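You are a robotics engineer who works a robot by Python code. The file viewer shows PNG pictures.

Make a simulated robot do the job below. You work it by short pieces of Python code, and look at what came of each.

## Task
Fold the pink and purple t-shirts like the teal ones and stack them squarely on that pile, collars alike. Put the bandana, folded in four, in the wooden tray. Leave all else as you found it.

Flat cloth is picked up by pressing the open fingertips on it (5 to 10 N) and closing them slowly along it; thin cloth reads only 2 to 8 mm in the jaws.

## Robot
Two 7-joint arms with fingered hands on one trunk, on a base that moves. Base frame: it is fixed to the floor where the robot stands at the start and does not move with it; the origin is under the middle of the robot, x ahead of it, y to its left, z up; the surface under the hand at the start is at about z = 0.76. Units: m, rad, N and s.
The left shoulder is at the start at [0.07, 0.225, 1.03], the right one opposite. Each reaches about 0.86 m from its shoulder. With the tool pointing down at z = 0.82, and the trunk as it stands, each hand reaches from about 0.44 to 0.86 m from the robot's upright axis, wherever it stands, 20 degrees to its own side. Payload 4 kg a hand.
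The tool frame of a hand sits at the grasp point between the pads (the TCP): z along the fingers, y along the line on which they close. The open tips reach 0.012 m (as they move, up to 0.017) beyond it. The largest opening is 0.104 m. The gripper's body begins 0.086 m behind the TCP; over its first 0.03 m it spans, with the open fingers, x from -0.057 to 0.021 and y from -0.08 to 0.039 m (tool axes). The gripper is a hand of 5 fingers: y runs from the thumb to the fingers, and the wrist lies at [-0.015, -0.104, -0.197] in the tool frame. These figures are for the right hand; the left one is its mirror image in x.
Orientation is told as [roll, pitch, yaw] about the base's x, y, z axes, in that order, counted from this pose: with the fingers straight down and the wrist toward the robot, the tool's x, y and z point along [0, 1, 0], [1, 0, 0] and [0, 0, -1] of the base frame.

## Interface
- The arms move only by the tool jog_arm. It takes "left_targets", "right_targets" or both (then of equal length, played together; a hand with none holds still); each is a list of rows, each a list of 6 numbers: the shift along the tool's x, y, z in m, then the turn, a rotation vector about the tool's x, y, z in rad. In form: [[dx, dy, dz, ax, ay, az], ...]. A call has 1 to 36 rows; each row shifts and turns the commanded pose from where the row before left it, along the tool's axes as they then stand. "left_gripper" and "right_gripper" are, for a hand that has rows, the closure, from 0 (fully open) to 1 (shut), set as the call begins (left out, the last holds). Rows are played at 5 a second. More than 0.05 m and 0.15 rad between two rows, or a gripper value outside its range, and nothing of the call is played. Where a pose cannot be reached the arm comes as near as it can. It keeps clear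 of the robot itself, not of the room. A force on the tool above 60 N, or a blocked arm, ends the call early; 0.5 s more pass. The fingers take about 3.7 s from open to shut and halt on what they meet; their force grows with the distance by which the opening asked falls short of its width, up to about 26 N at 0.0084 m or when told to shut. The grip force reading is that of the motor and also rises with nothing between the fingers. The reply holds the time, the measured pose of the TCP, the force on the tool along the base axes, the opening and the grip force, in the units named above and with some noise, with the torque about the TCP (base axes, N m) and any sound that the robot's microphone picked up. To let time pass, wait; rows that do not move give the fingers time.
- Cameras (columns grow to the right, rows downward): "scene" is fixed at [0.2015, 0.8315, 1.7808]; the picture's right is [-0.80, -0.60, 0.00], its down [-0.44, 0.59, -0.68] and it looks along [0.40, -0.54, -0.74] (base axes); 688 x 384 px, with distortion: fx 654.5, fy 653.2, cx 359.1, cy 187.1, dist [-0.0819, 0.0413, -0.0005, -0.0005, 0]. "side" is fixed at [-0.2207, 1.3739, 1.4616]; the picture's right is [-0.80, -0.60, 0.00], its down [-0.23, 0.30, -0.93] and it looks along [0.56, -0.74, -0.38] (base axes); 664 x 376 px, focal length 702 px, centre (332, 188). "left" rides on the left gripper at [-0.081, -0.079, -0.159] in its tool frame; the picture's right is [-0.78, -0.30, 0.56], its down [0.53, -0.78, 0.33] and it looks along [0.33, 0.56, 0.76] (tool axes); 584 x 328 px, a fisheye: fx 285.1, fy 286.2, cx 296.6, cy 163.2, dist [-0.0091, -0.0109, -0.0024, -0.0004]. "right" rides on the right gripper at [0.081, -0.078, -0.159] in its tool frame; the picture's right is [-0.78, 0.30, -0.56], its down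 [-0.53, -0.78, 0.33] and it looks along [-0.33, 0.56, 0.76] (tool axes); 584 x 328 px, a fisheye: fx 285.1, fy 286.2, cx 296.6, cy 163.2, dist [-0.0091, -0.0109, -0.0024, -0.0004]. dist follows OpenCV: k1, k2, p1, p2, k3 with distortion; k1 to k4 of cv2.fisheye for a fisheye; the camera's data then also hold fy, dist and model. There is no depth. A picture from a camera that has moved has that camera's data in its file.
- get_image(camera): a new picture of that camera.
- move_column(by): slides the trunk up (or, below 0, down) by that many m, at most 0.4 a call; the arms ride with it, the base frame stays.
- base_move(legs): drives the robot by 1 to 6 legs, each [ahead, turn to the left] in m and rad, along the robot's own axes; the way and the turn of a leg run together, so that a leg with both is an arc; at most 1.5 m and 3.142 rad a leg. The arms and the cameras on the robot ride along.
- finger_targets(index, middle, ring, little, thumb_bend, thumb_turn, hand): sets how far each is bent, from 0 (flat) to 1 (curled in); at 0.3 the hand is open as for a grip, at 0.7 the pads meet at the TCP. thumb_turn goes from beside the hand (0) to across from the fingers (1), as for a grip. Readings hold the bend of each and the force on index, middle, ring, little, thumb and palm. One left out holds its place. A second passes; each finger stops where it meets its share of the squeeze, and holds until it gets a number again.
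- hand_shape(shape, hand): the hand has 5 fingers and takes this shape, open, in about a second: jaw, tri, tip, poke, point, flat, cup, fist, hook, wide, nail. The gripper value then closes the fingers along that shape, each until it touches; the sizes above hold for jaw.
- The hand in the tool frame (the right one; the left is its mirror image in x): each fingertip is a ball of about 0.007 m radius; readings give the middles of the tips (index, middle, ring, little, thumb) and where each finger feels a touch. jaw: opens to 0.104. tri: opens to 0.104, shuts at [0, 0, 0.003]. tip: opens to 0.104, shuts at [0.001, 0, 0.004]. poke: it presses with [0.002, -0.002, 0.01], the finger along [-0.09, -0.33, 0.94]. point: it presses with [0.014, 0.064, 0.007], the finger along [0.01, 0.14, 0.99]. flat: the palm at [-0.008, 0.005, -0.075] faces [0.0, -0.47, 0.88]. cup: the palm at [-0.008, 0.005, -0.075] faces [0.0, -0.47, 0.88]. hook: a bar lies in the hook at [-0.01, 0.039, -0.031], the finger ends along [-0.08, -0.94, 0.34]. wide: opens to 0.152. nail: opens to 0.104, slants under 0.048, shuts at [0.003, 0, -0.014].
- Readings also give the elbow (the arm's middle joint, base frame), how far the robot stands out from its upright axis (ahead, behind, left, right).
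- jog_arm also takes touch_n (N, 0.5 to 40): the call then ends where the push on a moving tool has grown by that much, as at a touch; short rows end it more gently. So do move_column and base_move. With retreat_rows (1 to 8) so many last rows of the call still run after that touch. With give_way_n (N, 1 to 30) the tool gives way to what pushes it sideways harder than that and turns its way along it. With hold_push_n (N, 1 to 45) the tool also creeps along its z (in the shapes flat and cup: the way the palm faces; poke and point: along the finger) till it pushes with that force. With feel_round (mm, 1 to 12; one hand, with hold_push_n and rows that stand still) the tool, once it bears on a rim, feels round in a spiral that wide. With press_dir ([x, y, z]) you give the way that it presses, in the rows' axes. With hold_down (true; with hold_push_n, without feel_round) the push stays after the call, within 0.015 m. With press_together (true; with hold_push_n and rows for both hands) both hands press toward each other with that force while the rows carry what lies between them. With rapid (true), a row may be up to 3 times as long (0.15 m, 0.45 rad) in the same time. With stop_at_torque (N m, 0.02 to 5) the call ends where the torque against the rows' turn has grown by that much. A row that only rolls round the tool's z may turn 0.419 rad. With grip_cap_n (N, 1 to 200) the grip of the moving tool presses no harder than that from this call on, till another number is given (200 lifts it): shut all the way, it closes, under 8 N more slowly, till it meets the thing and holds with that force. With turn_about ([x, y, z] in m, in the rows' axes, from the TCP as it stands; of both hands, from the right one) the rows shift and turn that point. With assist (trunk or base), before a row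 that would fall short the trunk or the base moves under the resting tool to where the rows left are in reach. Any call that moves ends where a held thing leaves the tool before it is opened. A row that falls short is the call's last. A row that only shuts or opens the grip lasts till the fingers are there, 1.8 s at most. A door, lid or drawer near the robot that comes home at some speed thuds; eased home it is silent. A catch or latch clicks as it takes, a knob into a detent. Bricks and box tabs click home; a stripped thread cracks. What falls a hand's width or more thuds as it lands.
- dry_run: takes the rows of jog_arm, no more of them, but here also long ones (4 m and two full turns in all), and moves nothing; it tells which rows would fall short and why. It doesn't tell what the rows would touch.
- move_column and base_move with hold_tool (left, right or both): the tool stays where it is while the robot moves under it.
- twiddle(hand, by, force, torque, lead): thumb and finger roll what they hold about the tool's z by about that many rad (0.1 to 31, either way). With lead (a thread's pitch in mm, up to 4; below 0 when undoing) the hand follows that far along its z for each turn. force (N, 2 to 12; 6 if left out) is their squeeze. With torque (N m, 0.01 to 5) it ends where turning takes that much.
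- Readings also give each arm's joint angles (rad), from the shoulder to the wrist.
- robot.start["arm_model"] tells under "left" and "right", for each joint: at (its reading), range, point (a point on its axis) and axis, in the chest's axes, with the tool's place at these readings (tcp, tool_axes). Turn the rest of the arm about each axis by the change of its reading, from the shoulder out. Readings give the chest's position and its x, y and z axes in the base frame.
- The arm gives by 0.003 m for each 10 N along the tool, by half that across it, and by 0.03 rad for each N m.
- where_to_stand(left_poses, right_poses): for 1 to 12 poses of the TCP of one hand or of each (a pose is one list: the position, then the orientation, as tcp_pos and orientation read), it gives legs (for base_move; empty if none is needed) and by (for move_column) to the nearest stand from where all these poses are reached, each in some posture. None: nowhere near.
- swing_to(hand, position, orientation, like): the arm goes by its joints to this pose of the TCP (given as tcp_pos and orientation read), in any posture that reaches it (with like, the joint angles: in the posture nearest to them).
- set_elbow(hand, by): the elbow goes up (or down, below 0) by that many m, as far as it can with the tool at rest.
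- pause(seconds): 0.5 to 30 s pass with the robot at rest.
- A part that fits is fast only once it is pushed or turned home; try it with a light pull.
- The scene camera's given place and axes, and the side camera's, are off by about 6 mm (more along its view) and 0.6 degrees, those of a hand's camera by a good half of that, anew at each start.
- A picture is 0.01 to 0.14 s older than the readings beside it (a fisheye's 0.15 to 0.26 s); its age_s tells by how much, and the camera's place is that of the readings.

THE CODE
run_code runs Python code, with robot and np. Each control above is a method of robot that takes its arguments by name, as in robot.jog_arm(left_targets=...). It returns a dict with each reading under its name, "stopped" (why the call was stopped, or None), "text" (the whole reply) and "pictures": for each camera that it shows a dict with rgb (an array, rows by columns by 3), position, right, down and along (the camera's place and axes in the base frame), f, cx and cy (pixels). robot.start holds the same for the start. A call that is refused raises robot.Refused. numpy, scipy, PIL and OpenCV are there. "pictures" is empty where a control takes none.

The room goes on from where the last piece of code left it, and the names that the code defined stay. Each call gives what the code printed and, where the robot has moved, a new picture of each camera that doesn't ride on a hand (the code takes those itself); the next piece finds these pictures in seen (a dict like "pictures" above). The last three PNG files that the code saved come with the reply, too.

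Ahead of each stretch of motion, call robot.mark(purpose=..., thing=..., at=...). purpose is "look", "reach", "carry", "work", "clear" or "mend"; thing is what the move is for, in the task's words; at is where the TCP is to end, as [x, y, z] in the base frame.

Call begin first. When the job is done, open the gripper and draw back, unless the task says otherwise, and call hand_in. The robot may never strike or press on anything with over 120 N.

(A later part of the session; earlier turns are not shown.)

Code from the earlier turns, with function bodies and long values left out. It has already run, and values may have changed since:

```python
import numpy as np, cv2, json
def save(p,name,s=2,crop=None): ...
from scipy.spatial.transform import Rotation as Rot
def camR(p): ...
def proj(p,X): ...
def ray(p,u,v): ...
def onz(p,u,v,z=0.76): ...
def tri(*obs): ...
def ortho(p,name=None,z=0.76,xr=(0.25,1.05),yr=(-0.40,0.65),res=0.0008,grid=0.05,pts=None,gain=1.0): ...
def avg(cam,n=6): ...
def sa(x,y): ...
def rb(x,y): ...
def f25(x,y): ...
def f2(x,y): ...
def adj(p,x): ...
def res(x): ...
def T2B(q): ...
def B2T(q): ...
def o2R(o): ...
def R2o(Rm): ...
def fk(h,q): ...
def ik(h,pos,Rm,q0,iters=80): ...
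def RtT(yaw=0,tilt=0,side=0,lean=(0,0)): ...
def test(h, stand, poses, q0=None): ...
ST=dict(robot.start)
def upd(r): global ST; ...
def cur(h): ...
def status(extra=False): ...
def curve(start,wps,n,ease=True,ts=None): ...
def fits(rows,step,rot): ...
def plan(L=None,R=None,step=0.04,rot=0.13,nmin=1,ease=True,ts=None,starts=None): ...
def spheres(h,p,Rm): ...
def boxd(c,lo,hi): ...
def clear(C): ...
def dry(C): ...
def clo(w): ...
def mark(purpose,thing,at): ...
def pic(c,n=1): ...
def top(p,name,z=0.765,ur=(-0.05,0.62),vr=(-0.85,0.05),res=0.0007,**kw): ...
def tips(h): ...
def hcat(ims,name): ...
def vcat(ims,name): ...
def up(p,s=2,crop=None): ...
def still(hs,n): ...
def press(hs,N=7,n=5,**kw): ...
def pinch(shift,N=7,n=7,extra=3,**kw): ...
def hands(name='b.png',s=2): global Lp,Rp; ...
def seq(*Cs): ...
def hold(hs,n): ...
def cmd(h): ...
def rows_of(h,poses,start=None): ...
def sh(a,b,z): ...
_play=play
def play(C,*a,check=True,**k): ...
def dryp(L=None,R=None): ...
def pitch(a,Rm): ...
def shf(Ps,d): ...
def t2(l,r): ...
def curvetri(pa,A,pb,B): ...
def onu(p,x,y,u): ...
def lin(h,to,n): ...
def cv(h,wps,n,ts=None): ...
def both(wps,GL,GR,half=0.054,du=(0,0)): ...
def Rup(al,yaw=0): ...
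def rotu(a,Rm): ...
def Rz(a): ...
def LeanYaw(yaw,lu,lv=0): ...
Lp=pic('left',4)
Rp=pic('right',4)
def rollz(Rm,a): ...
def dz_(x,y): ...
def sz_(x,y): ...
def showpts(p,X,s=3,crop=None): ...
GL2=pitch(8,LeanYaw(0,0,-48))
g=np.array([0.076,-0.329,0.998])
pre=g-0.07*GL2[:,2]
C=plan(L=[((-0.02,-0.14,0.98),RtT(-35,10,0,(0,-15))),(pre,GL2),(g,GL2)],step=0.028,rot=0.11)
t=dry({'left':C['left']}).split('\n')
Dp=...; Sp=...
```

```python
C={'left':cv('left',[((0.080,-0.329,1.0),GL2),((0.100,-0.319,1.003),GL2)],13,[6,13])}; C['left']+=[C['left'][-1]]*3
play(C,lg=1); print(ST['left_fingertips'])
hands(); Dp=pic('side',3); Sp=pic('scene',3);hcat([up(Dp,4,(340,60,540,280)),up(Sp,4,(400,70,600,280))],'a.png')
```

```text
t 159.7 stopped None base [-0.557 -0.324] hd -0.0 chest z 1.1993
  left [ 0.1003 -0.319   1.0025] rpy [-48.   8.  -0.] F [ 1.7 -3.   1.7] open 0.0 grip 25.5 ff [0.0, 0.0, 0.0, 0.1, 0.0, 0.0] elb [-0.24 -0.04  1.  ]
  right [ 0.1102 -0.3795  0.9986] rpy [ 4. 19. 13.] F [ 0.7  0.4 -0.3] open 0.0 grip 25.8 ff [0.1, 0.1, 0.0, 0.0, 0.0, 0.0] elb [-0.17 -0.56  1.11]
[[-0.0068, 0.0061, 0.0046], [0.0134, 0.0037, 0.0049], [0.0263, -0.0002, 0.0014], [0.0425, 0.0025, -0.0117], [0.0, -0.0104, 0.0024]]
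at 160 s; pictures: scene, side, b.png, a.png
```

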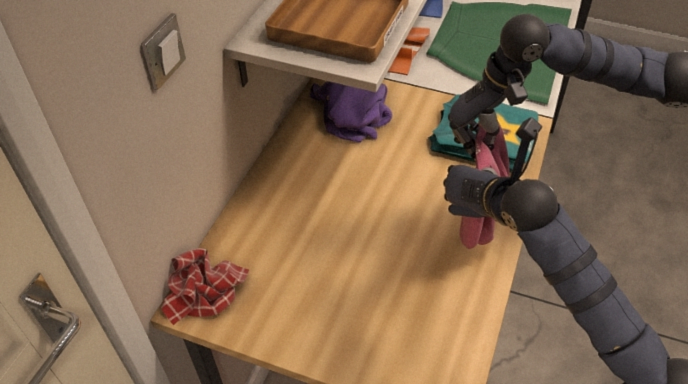

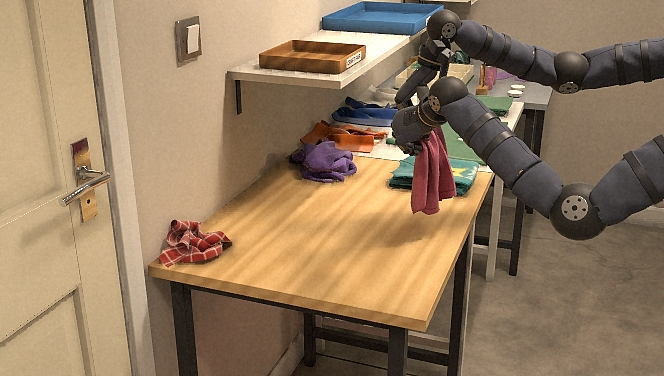

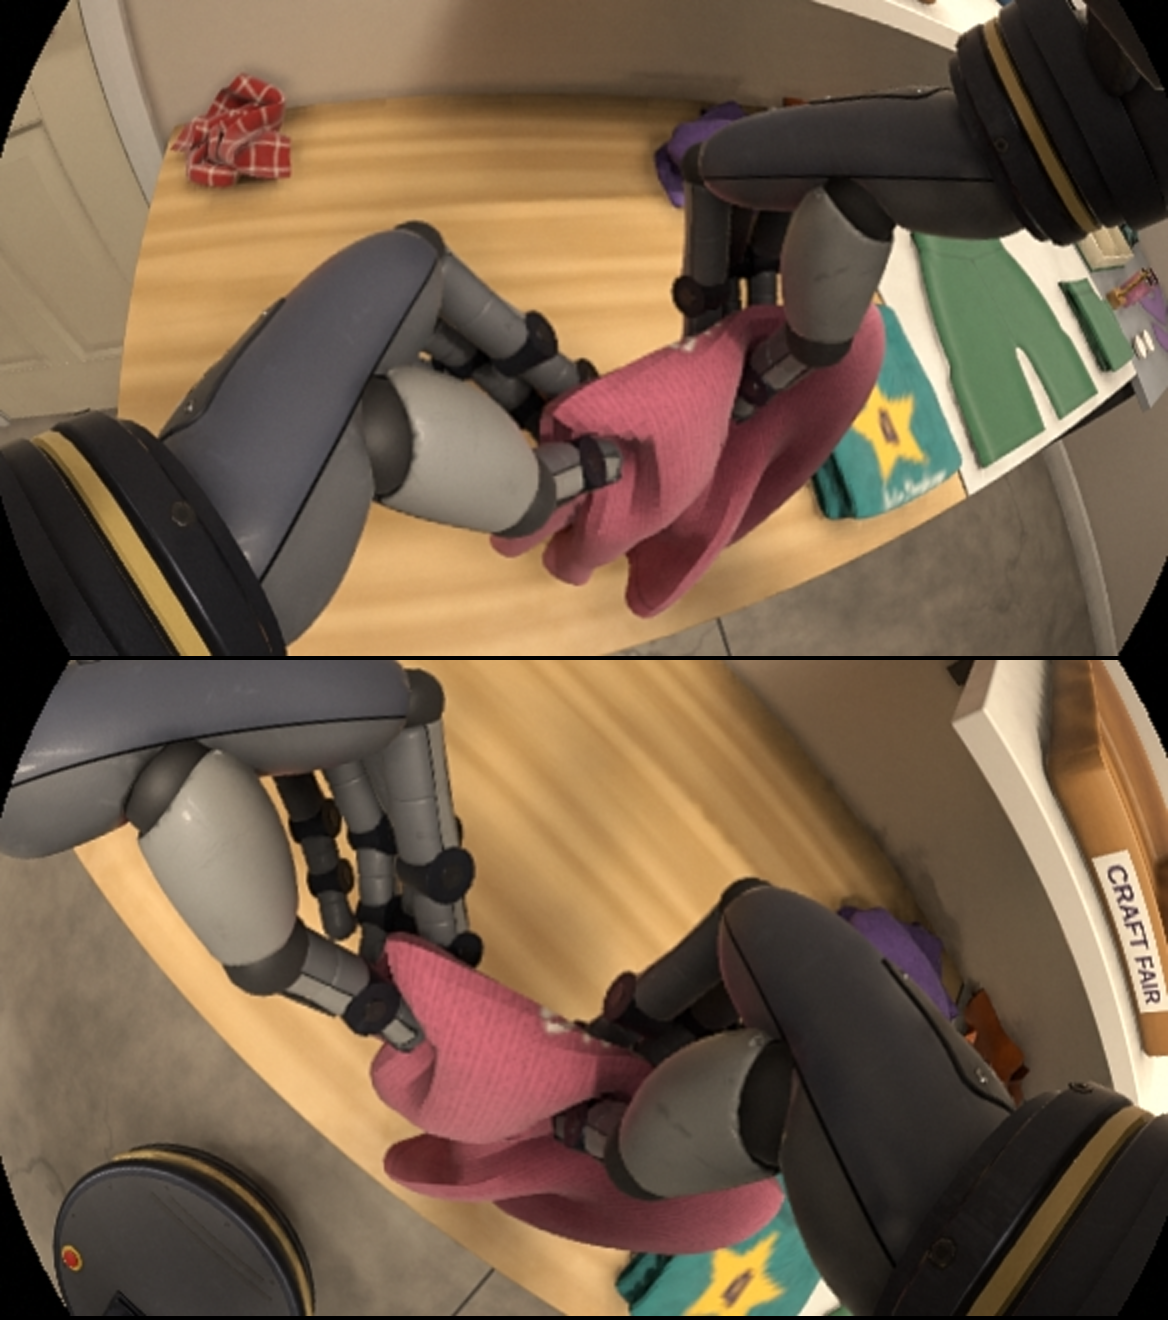

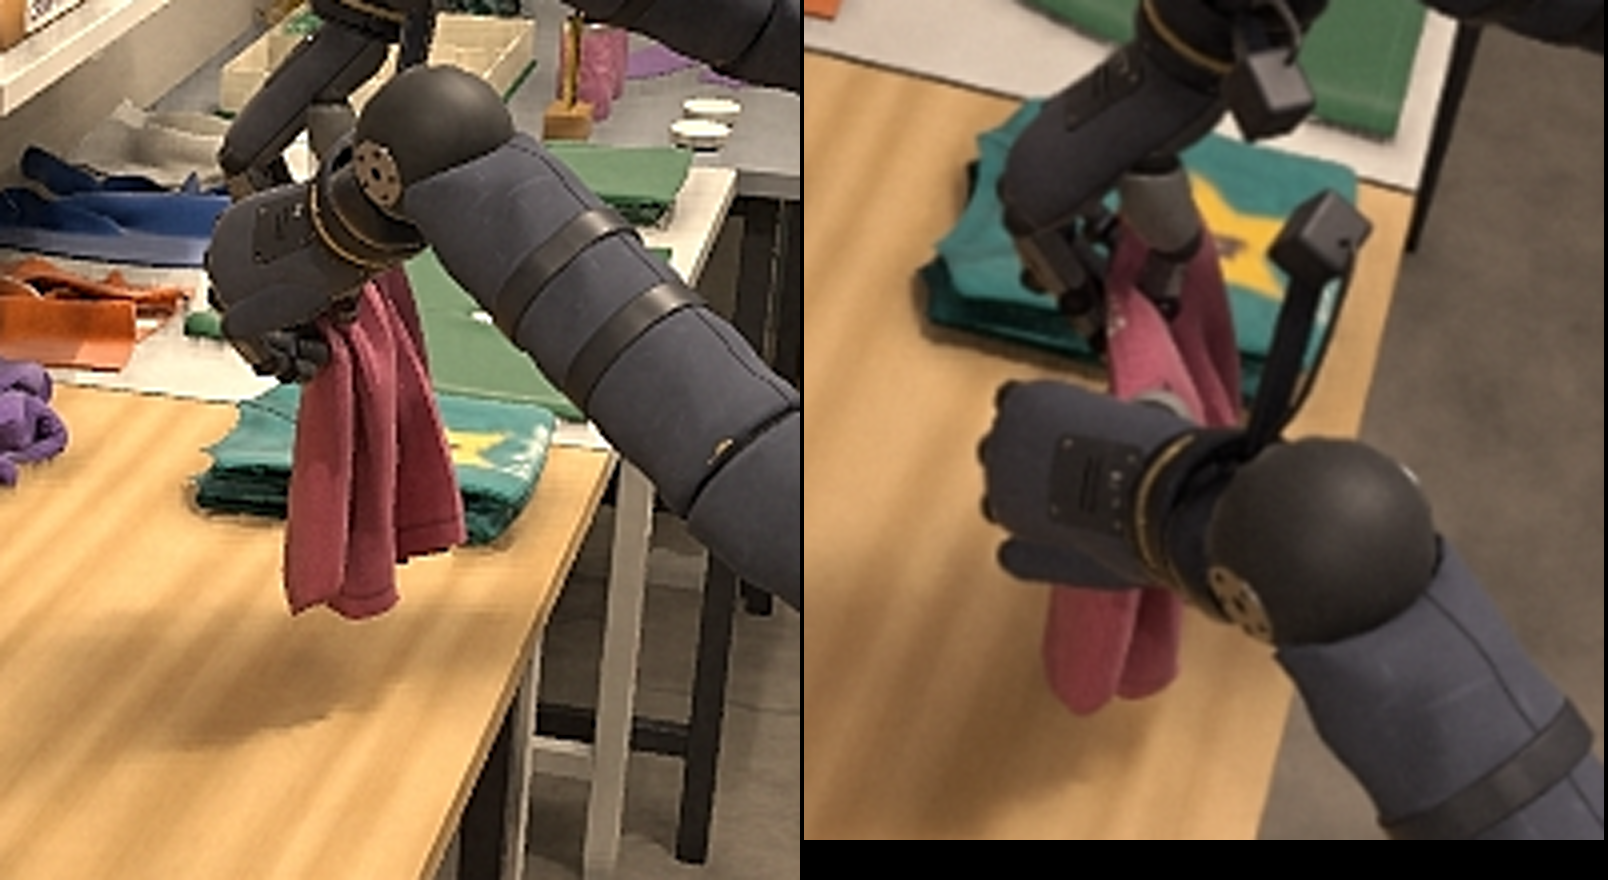

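```python
p,Rm=cur('left')
C=plan(L=[((0.11,-0.314,1.016),rotu(18,Rm))],step=0.005,rot=0.06)
C['right']=[cur('right')]*len(C['left']); print(clear(C))
play({'left':C['left']})
hands(); Dp=pic('side',3); Sp=pic('scene',3);hcat([up(Dp,4,(340,60,540,280)),up(Sp,4,(400,70,600,280))],'a.png')
```

```text
{'left': {'shelf': np.float64(0.153), 'wall': np.float64(0.408), 'table': np.float64(0.223)}, 'right': {'shelf': np.float64(0.11), 'wall': np.float64(0.395), 'table': np.float64(0.232)}, 'hands': np.float64(-0.024)}
t 162.1 stopped None base [-0.557 -0.324] hd -0.0 chest z 1.2004
  left [ 0.1091 -0.3153  1.0152] rpy [-30.   8.   3.] F [-0.7 -4.9 -0.1] open 0.0 grip 26.5 ff [0.0, 0.0, 0.0, 0.0, 0.0, 0.1] elb [-0.2  -0.04  1.05]
  right [ 0.1104 -0.3786  0.9992] rpy [ 4. 19. 13.] F [1.7 3.3 0.6] open 0.0 grip 25.8 ff [0.0, 0.0, 0.1, 0.0, 0.1, 0.0] elb [-0.17 -0.56  1.11]
at 163 s; pictures: scene, side, b.png, a.png
```

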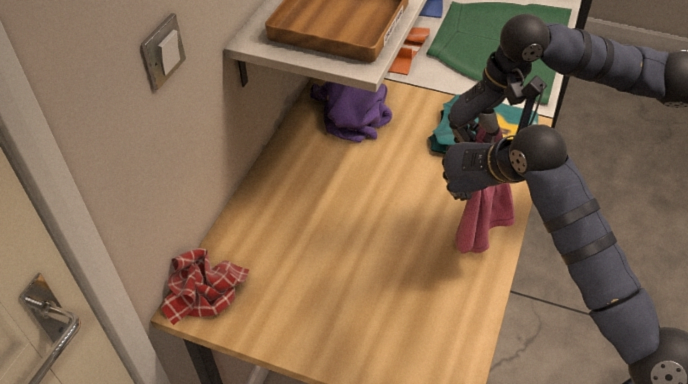

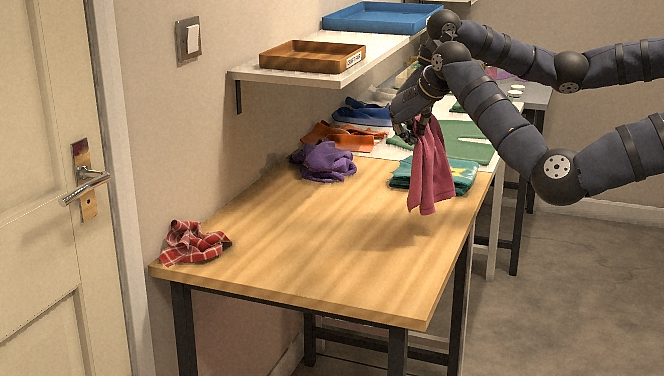

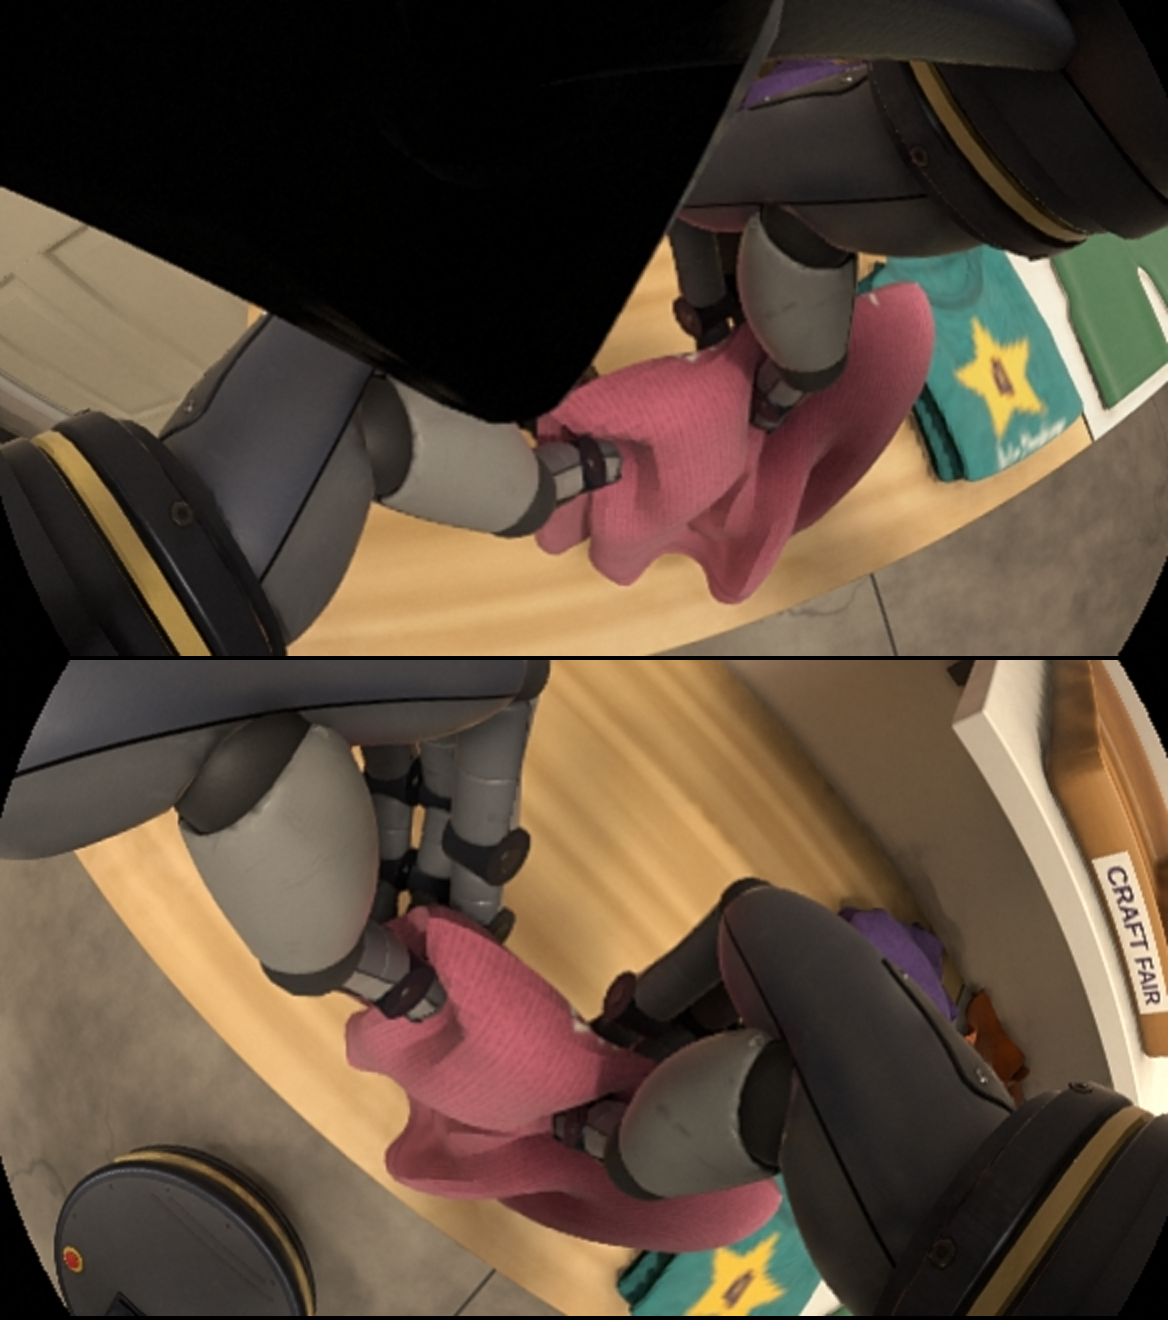

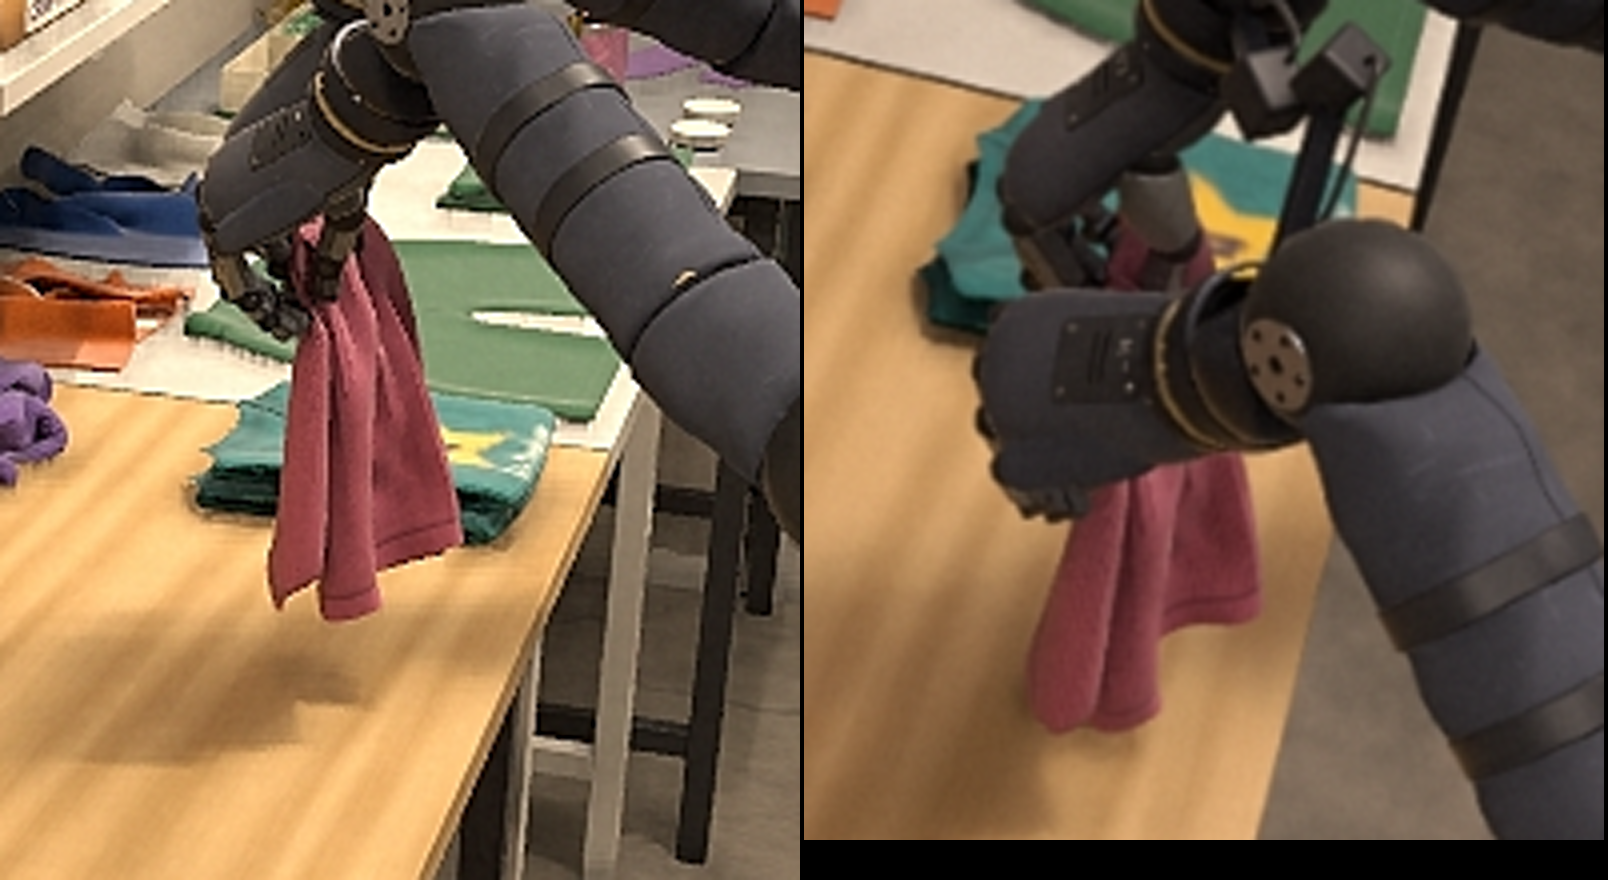

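```python
def play(C,*a,check=True,hm=0.0,**k):
    n=len(next(iter(C.values()))); D={h:(C[h] if h in C else [cur(h)]*n) for h in ('left','right')}
    c=clear(D)
    if check:
        for h in C: assert c[h]['shelf']>0.005 and c[h]['wall']>0.005,c
        assert c['hands']>hm,c
    return _play(C,*a,**k)
pl,Rl=cur('left'); pr,Rr=cur('right')
print(spheres('left',pl,Rl)[5],spheres('right',pr,Rr)[5])
Rl2=Rz(-14)@Rl; Rr2=Rz(2)@Rr
print(clear({'left':[(pl,Rl2)],'right':[(pr,Rr2)]}))
dl=np.array([0,0.063,0.012])
def rigid(wps):
    Lw=[];Rw=[]
    for u,v,z,a,k in wps:
        Q=Rot.from_euler('y',a,degrees=True).as_matrix()
        Rw.append((np.array([u,v,z]),Q@Rr2)); Lw.append((np.array([u,v,z])+Q@(dl*[1,1,k]),Q@Rl2))
    return dict(L=Lw,R=Rw)
C=plan(**rigid([(0.14,-0.375,1.0,-8,1),(0.225,-0.36,0.985,-32,1),(0.19,-0.36,0.935,-38,1),(0.10,-0.36,0.885,-48,1),(0.03,-0.36,0.83,-60,0.8),(-0.018,-0.36,0.778,-78,0.6)]),step=0.022,rot=0.08)
print([clear({h:C[h][i:i+1] for h in C})['hands'] for i in range(6)])
t=dry(C).split('\n'); print(len(C['right']),clear(C),t[:2])
```

```text
(array([ 0.05430298, -0.30988376,  1.20241223]), 0.028) (array([ 0.07567064, -0.31555424,  1.18059409]), 0.028)
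{'left': {'shelf': np.float64(0.141), 'wall': np.float64(0.401), 'table': np.float64(0.246)}, 'right': {'shelf': np.float64(0.11), 'wall': np.float64(0.394), 'table': np.float64(0.232)}, 'hands': np.float64(-0.022)}
[np.float64(-0.025), np.float64(-0.024), np.float64(-0.024), np.float64(-0.023), np.float64(-0.023), np.float64(-0.022)]
43 {'left': {'shelf': np.float64(0.093), 'wall': np.float64(0.313), 'table': np.float64(0.049)}, 'right': {'shelf': np.float64(0.023), 'wall': np.float64(0.303), 'table': np.float64(0.05)}, 'hands': np.float64(-0.032)} ['every row is in reach', 'left fingertips at the last pose, as now bent (base frame): [[0.382, 0.113, 0.817], [0.385, 0.131, 0.814], [0.383, 0.146, 0.811], [0.378, 0.165, 0.818], [0.372, 0.12, 0.804]]']
at 163 s; pictures: scene, side
```

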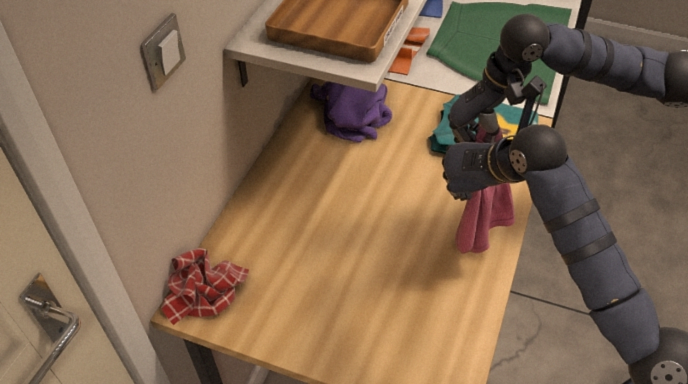

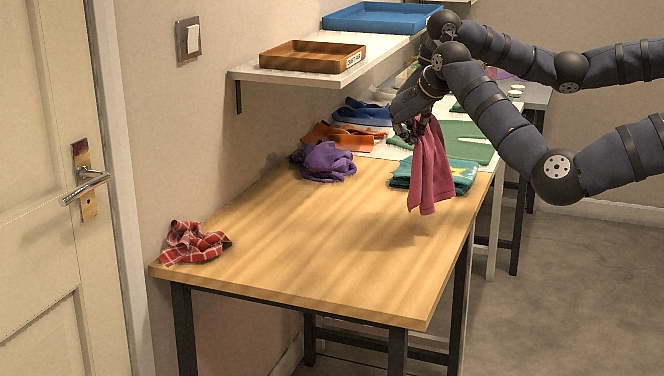

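```python
Rl2=pitch(-16,rotu(-7,Rl)); Rr2=Rr
print(clear({'left':[(pl,Rl2)],'right':[(pr,Rr2)]}))
kw=rigid([(0.125,-0.378,1.0,0,1),(0.225,-0.36,0.985,-28,1),(0.19,-0.36,0.935,-36,1),(0.10,-0.36,0.885,-46,1),(0.03,-0.36,0.83,-56,0.8),(-0.018,-0.36,0.778,-70,0.6)])
C=plan(**kw,step=0.025,rot=0.085,ts=[1,3.3,4.8,7,9,11])
hc=[clear({h:C[h][i:i+1] for h in C})['hands'] for i in range(len(C['left']))]; print(np.array(hc))
t=dry(C).split('\n'); print(len(C['right']),clear(C),t[:1])
if t[0].startswith('every') and min(hc[5:])>0 and hc[0]>-0.025:
    play(C,hm=-0.03)
    hands(); Dp=pic('side',3); Sp=pic('scene',3);vcat([up(Dp,4,(320,140,600,300)),top(Sp,None,vr=(-0.6,-0.1),ur=(-0.15,0.35))],'a.png')
```

```text
{'left': {'shelf': np.float64(0.161), 'wall': np.float64(0.416), 'table': np.float64(0.252)}, 'right': {'shelf': np.float64(0.11), 'wall': np.float64(0.395), 'table': np.float64(0.232)}, 'hands': np.float64(0.02)}
[-0.019 -0.011  0.     0.014  0.018  0.018  0.018  0.019  0.019  0.019
  0.019  0.019  0.019  0.019  0.019  0.019  0.019  0.019  0.019  0.019
  0.019  0.019  0.019  0.019  0.019  0.019  0.019  0.019  0.019  0.019
  0.019  0.019]
32 {'left': {'shelf': np.float64(0.112), 'wall': np.float64(0.325), 'table': np.float64(0.041)}, 'right': {'shelf': np.float64(0.022), 'wall': np.float64(0.3), 'table': np.float64(0.048)}, 'hands': np.float64(-0.019)} ['every row is in reach']
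t 169.6 stopped None base [-0.557 -0.324] hd -0.0 chest z 1.1995
  left [-0.0254 -0.2961  0.7818] rpy [-46. -78.   9.] F [-0.3 -5.  -0.8] open 0.0 grip 26.2 ff [0.0, 0.1, 0.0, 0.0, 0.0, 0.1] elb [-0.42 -0.05  0.88]
  right [-0.0194 -0.3604  0.7788] rpy [-14. -48.  18.] F [1.4 0.6 3. ] open 0.0 grip 25.4 ff [0.1, 0.1, 0.0, 0.1, 0.0, 0.0] elb [-0.41 -0.64  0.89]
at 171 s; pictures: scene, side, b.png, a.png
```

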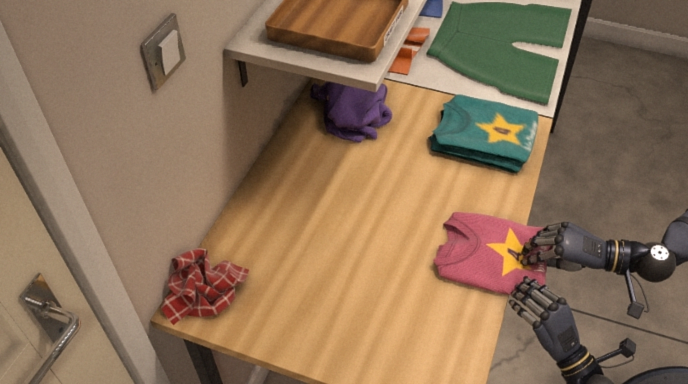

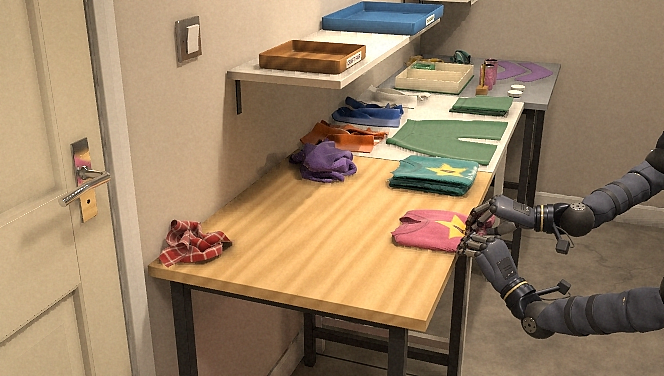

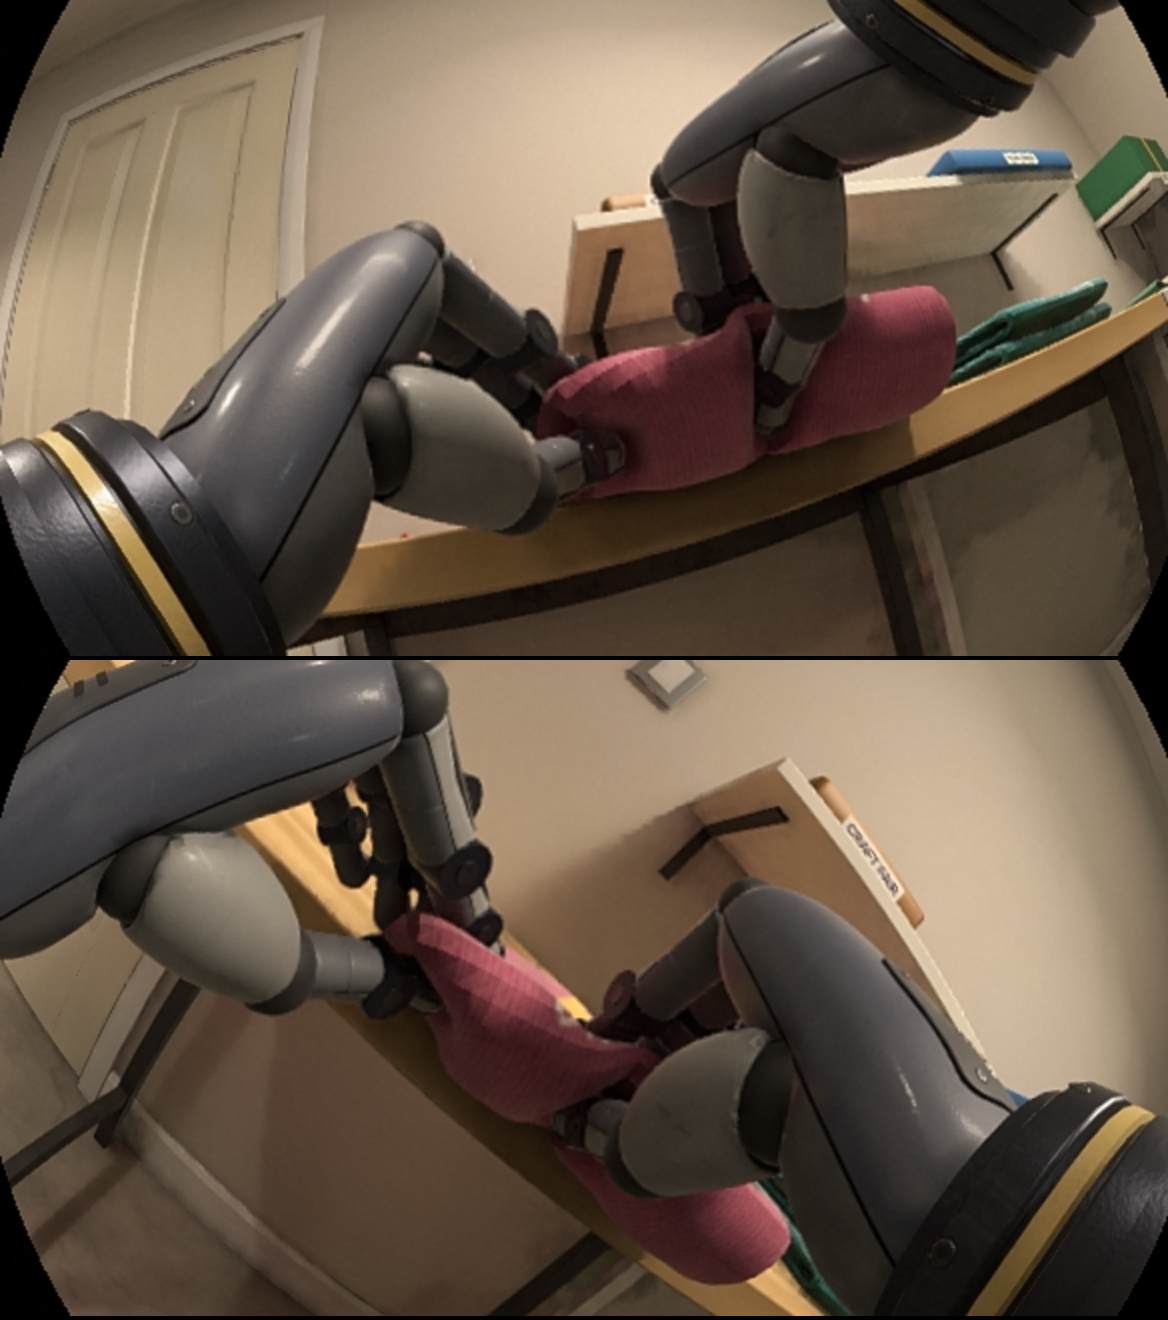

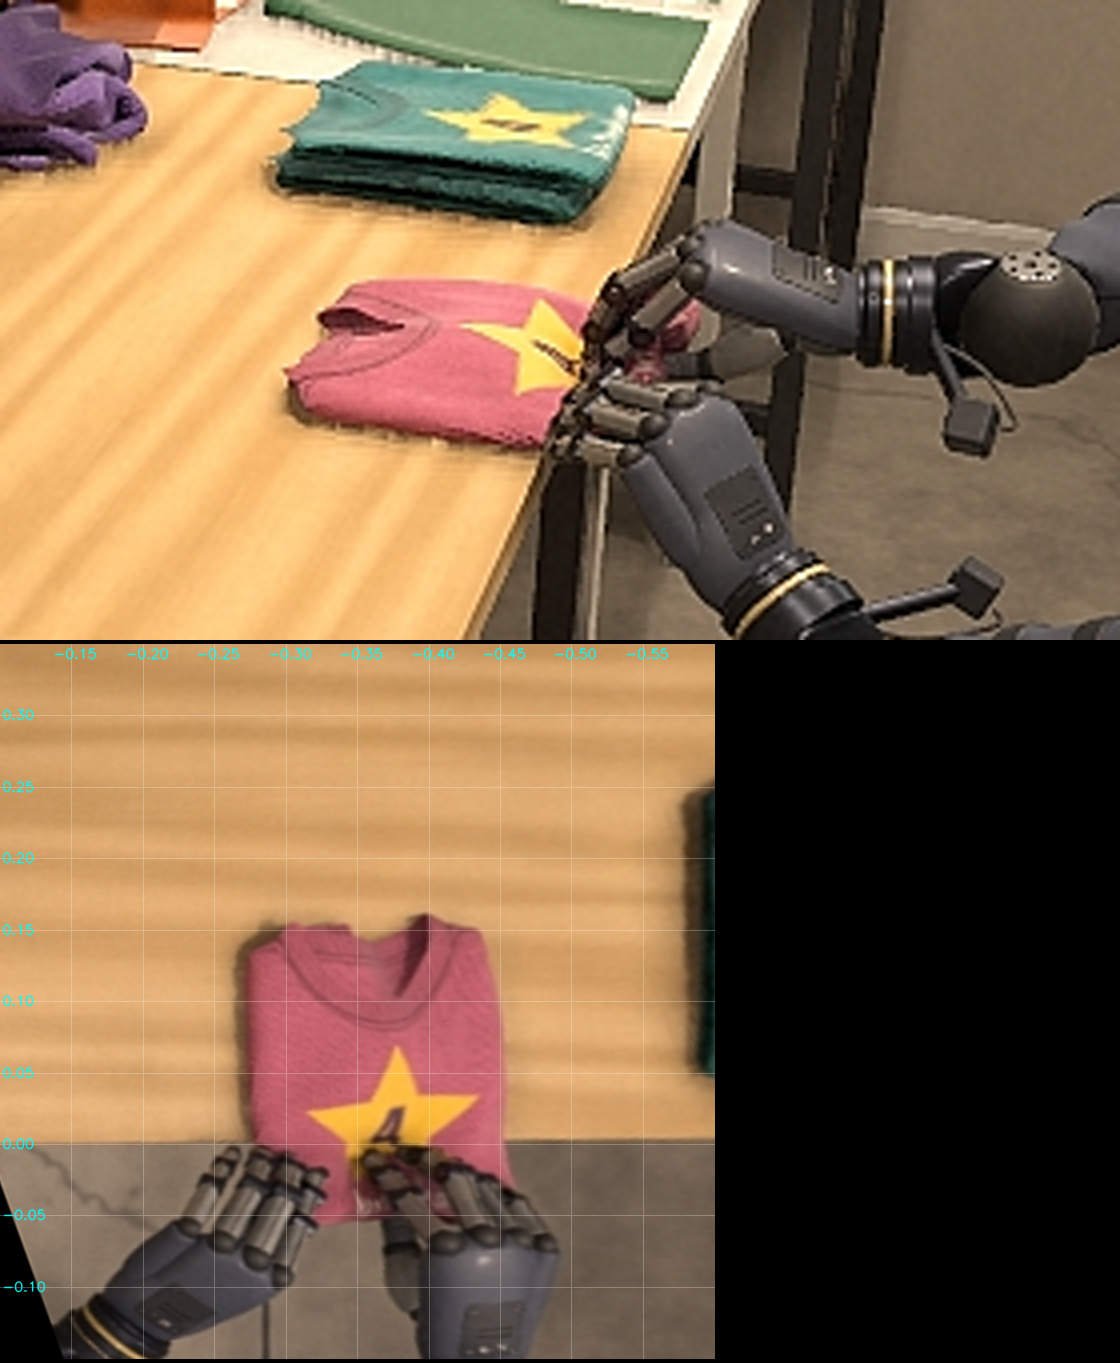

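```python
mark('reach','pink t-shirt',(-0.022,-0.424,0.779))
GRp=RtT(28,62)
C=seq(hold(['right'],5),plan(R=[((-0.022,-0.39,0.775),RtT(22,58)),((-0.021,-0.425,0.773),GRp)],step=0.012))
play(C,rg=clo(0.05),quiet=True)
C={'right':cv('right',[((-0.022,-0.425,0.778),GRp)],8)}; C['right']+=[C['right'][-1]]*3
play(C,rg=1); print(ST['right_fingertips'])
hands(); Dp=pic('side',3); Sp=pic('scene',3);vcat([up(Dp,4,(320,140,600,300)),top(Sp,None,vr=(-0.85,-0.2),ur=(-0.15,0.35),z=0.785)],'a.png')
```

```text
t 177.6 stopped None base [-0.557 -0.324] hd -0.0 chest z 1.1994
  left [-0.0254 -0.2958  0.7815] rpy [-46. -78.   9.] F [ 0.3 -3.4  0. ] open 0.0 grip 25.6 ff [0.1, 0.1, 0.0, 0.2, 0.0, 0.0] elb [-0.42 -0.05  0.88]
  right [-0.0219 -0.4245  0.7778] rpy [ -0. -62.  28.] F [ 1.3 -0.5  2.5] open 0.0 grip 25.9 ff [0.1, 0.1, 0.1, 0.0, 0.0, 0.0] elb [-0.38 -0.74  0.95]
[[0.0076, 0.0046, 0.0045], [-0.0116, 0.0064, 0.0045], [-0.0267, -0.0002, -0.0003], [-0.0429, 0.0022, -0.0123], [-0.0006, -0.0134, 0.0025]]
at 179 s; pictures: scene, side, b.png, a.png
```

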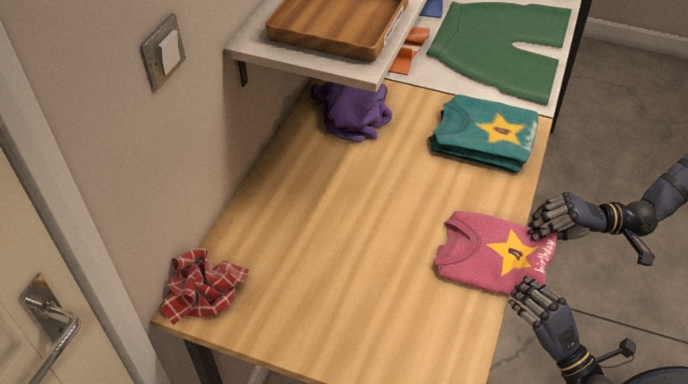

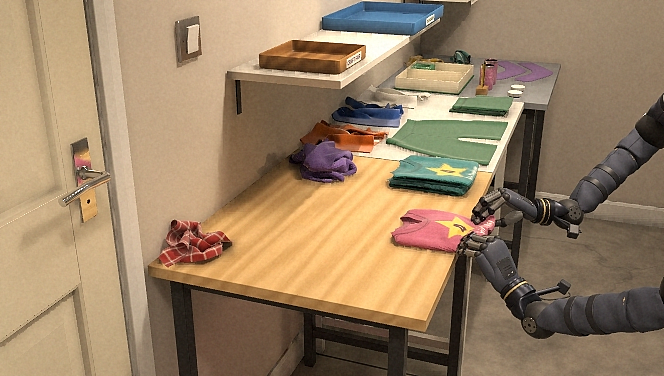

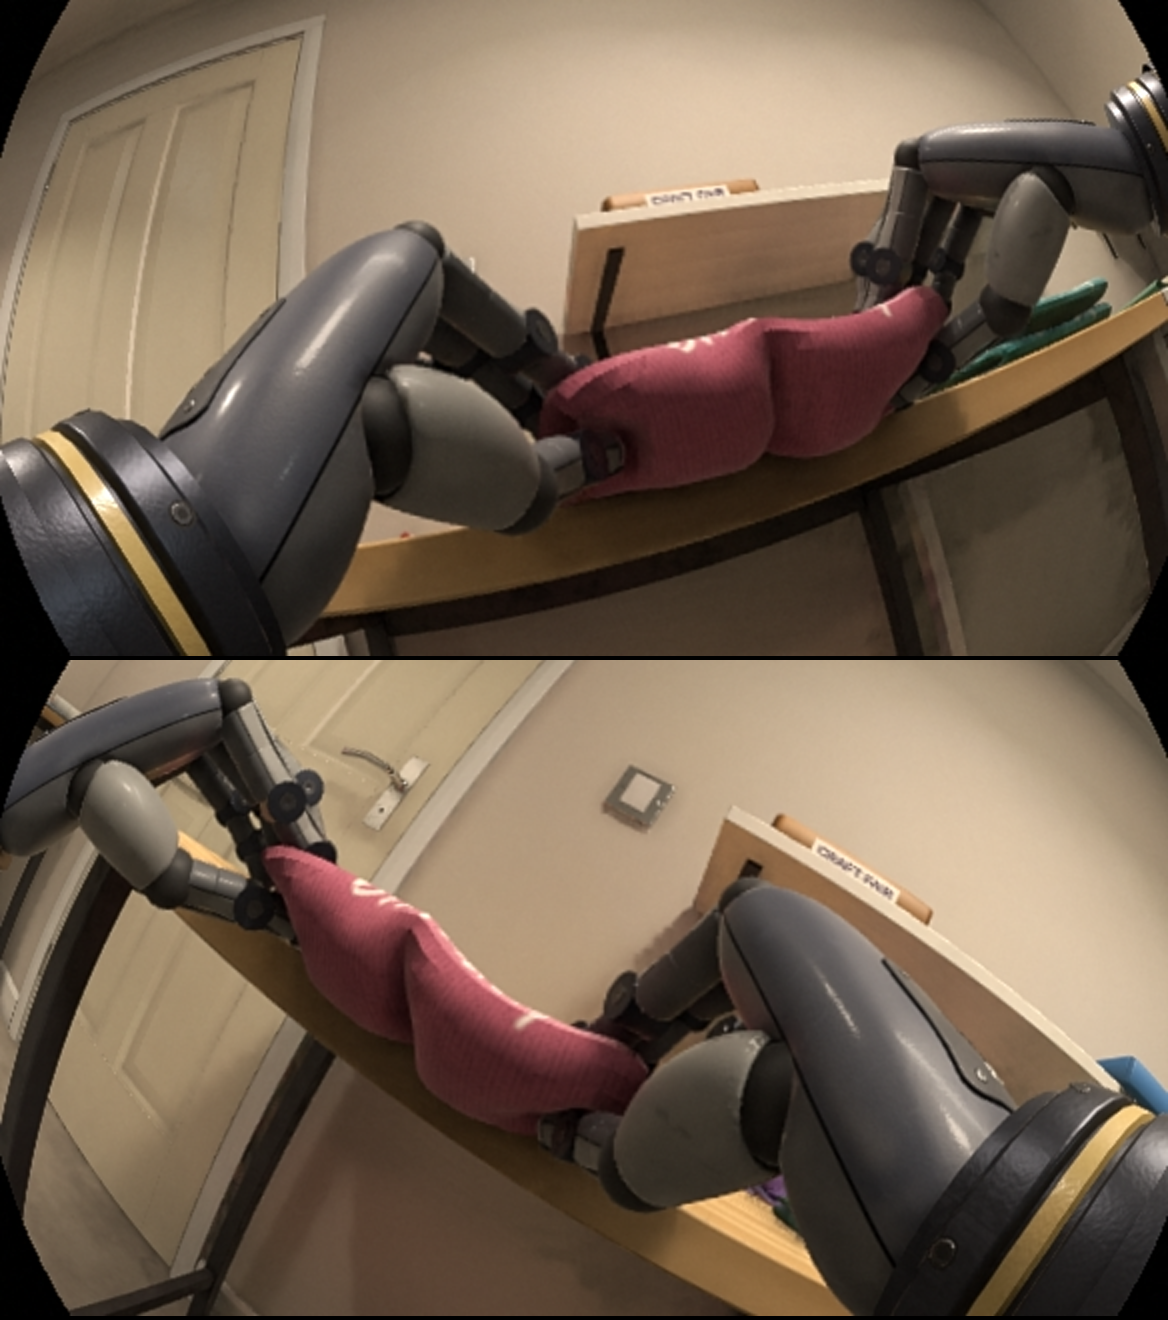

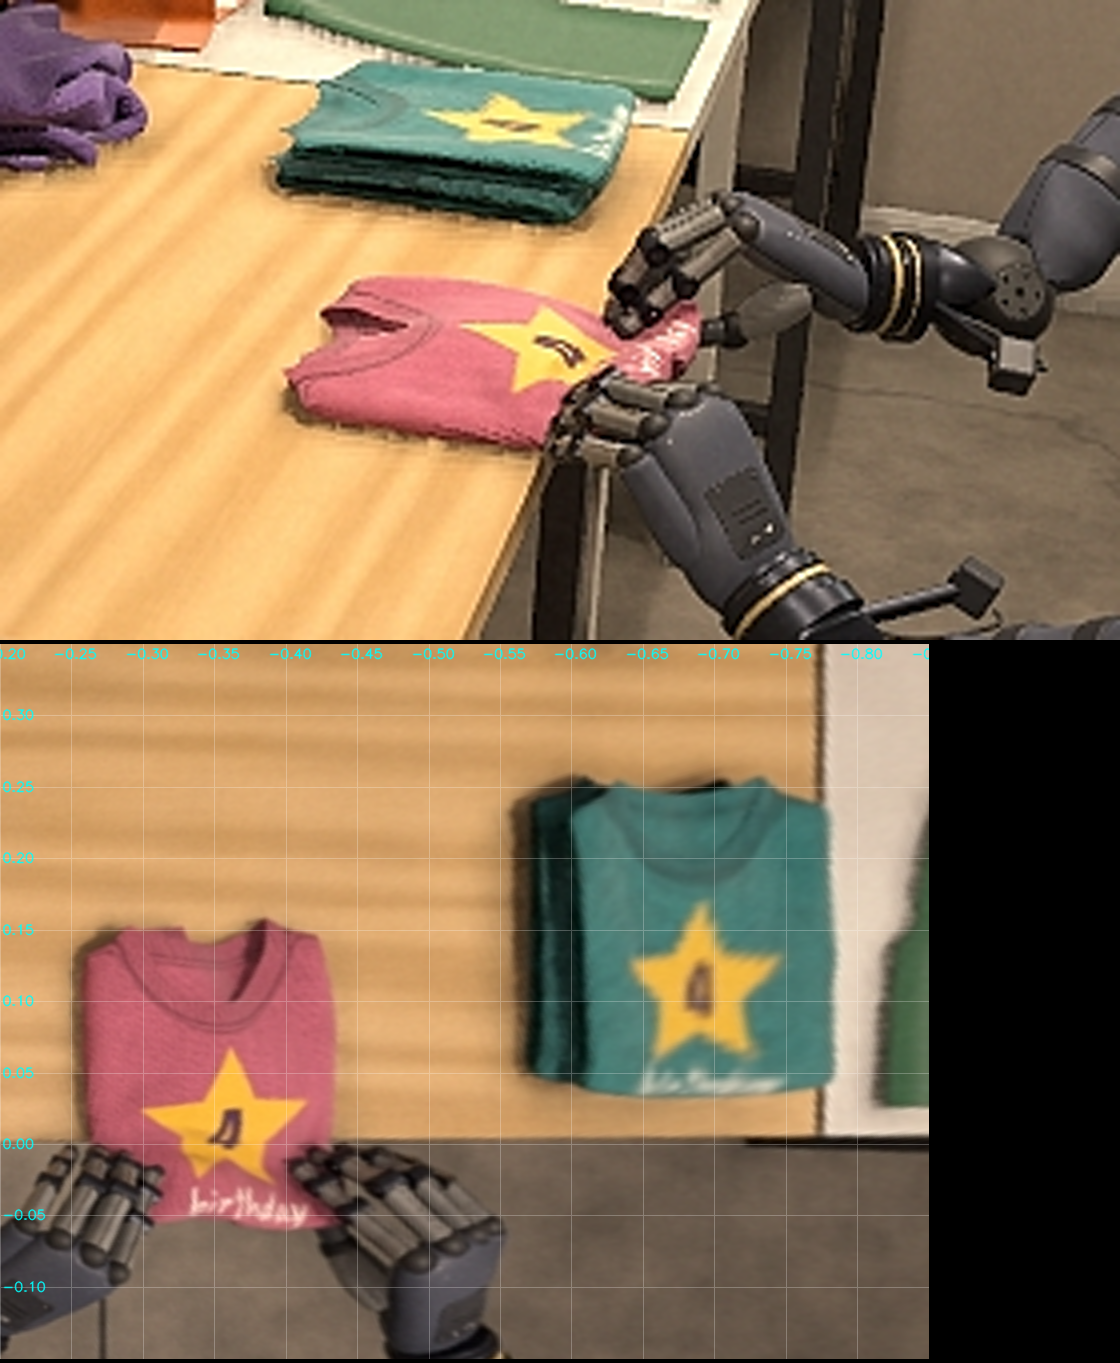

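```python
mark('carry','pink t-shirt',(0.072,-0.742,0.83))
pl,Rl=cur('left'); pr,Rr=cur('right')
print(Rl.round(2),Rr.round(2))
GLp=pitch(12,Rl); GRp=Rr
def pair(wps,GL,GR,half,dzl=0.0,du=0.0):
    Lw=[];Rw=[]
    for w in wps:
        u,v,z,a=w[:4]; yw=w[4] if len(w)>4 else 0; fan=w[5] if len(w)>5 else 0
        Z=Rz(yw); Q=Z@Rot.from_euler('y',a,degrees=True).as_matrix()
        Lw.append((np.array([u,v,z])+Q@np.array([du,half,dzl]),Q@Rz(fan)@GL)); Rw.append((np.array([u,v,z])+Q@np.array([0,-half,0]),Q@Rz(-fan)@GR))
    return dict(L=Lw,R=Rw)
C=plan(**pair([(-0.021,-0.36,0.80,3,0,2),(0.005,-0.36,0.87,18,0,5),(0.055,-0.36,0.94,36,0,7),(0.085,-0.36,1.02,45,0,8)],GLp,GRp,0.069,0.002,-0.002),step=0.025,rot=0.08,ts=[1.2,3,5,7])
t=dry(C).split('\n'); print(len(C['right']),clear(C),t[:1])
if t[0].startswith('every'):
    play(C)
    hands(); Dp=pic('side',3); Sp=pic('scene',3);hcat([up(Dp,4,(340,60,540,280)),up(Sp,4,(400,70,600,280))],'a.png')
```

```text
[[ 0.59  0.21  0.78]
 [ 0.79  0.03 -0.61]
 [-0.15  0.98 -0.15]] [[-0.47  0.41  0.78]
 [ 0.88  0.22  0.41]
 [-0.    0.88 -0.47]]
19 {'left': {'shelf': np.float64(0.202), 'wall': np.float64(0.452), 'table': np.float64(0.045)}, 'right': {'shelf': np.float64(0.156), 'wall': np.float64(0.446), 'table': np.float64(0.049)}, 'hands': np.float64(0.069)} ['every row is in reach']
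t 183.0 stopped None base [-0.557 -0.324] hd -0.0 chest z 1.1998
  left [ 0.0858 -0.2904  1.0223] rpy [-32. -21.   6.] F [ 1.1 -2.8 -1.2] open 0.0 grip 26.4 ff [0.1, 0.1, 0.0, 0.0, 0.0, 0.0] elb [-0.28 -0.04  0.95]
  right [ 0.086  -0.4293  1.0196] rpy [ 15. -18.  10.] F [ 0.4  1.1 -0.3] open 0.0 grip 26.0 ff [0.0, 0.0, 0.0, 0.1, 0.0, 0.1] elb [-0.25 -0.77  1.15]
at 184 s; pictures: scene, side, b.png, a.png
```

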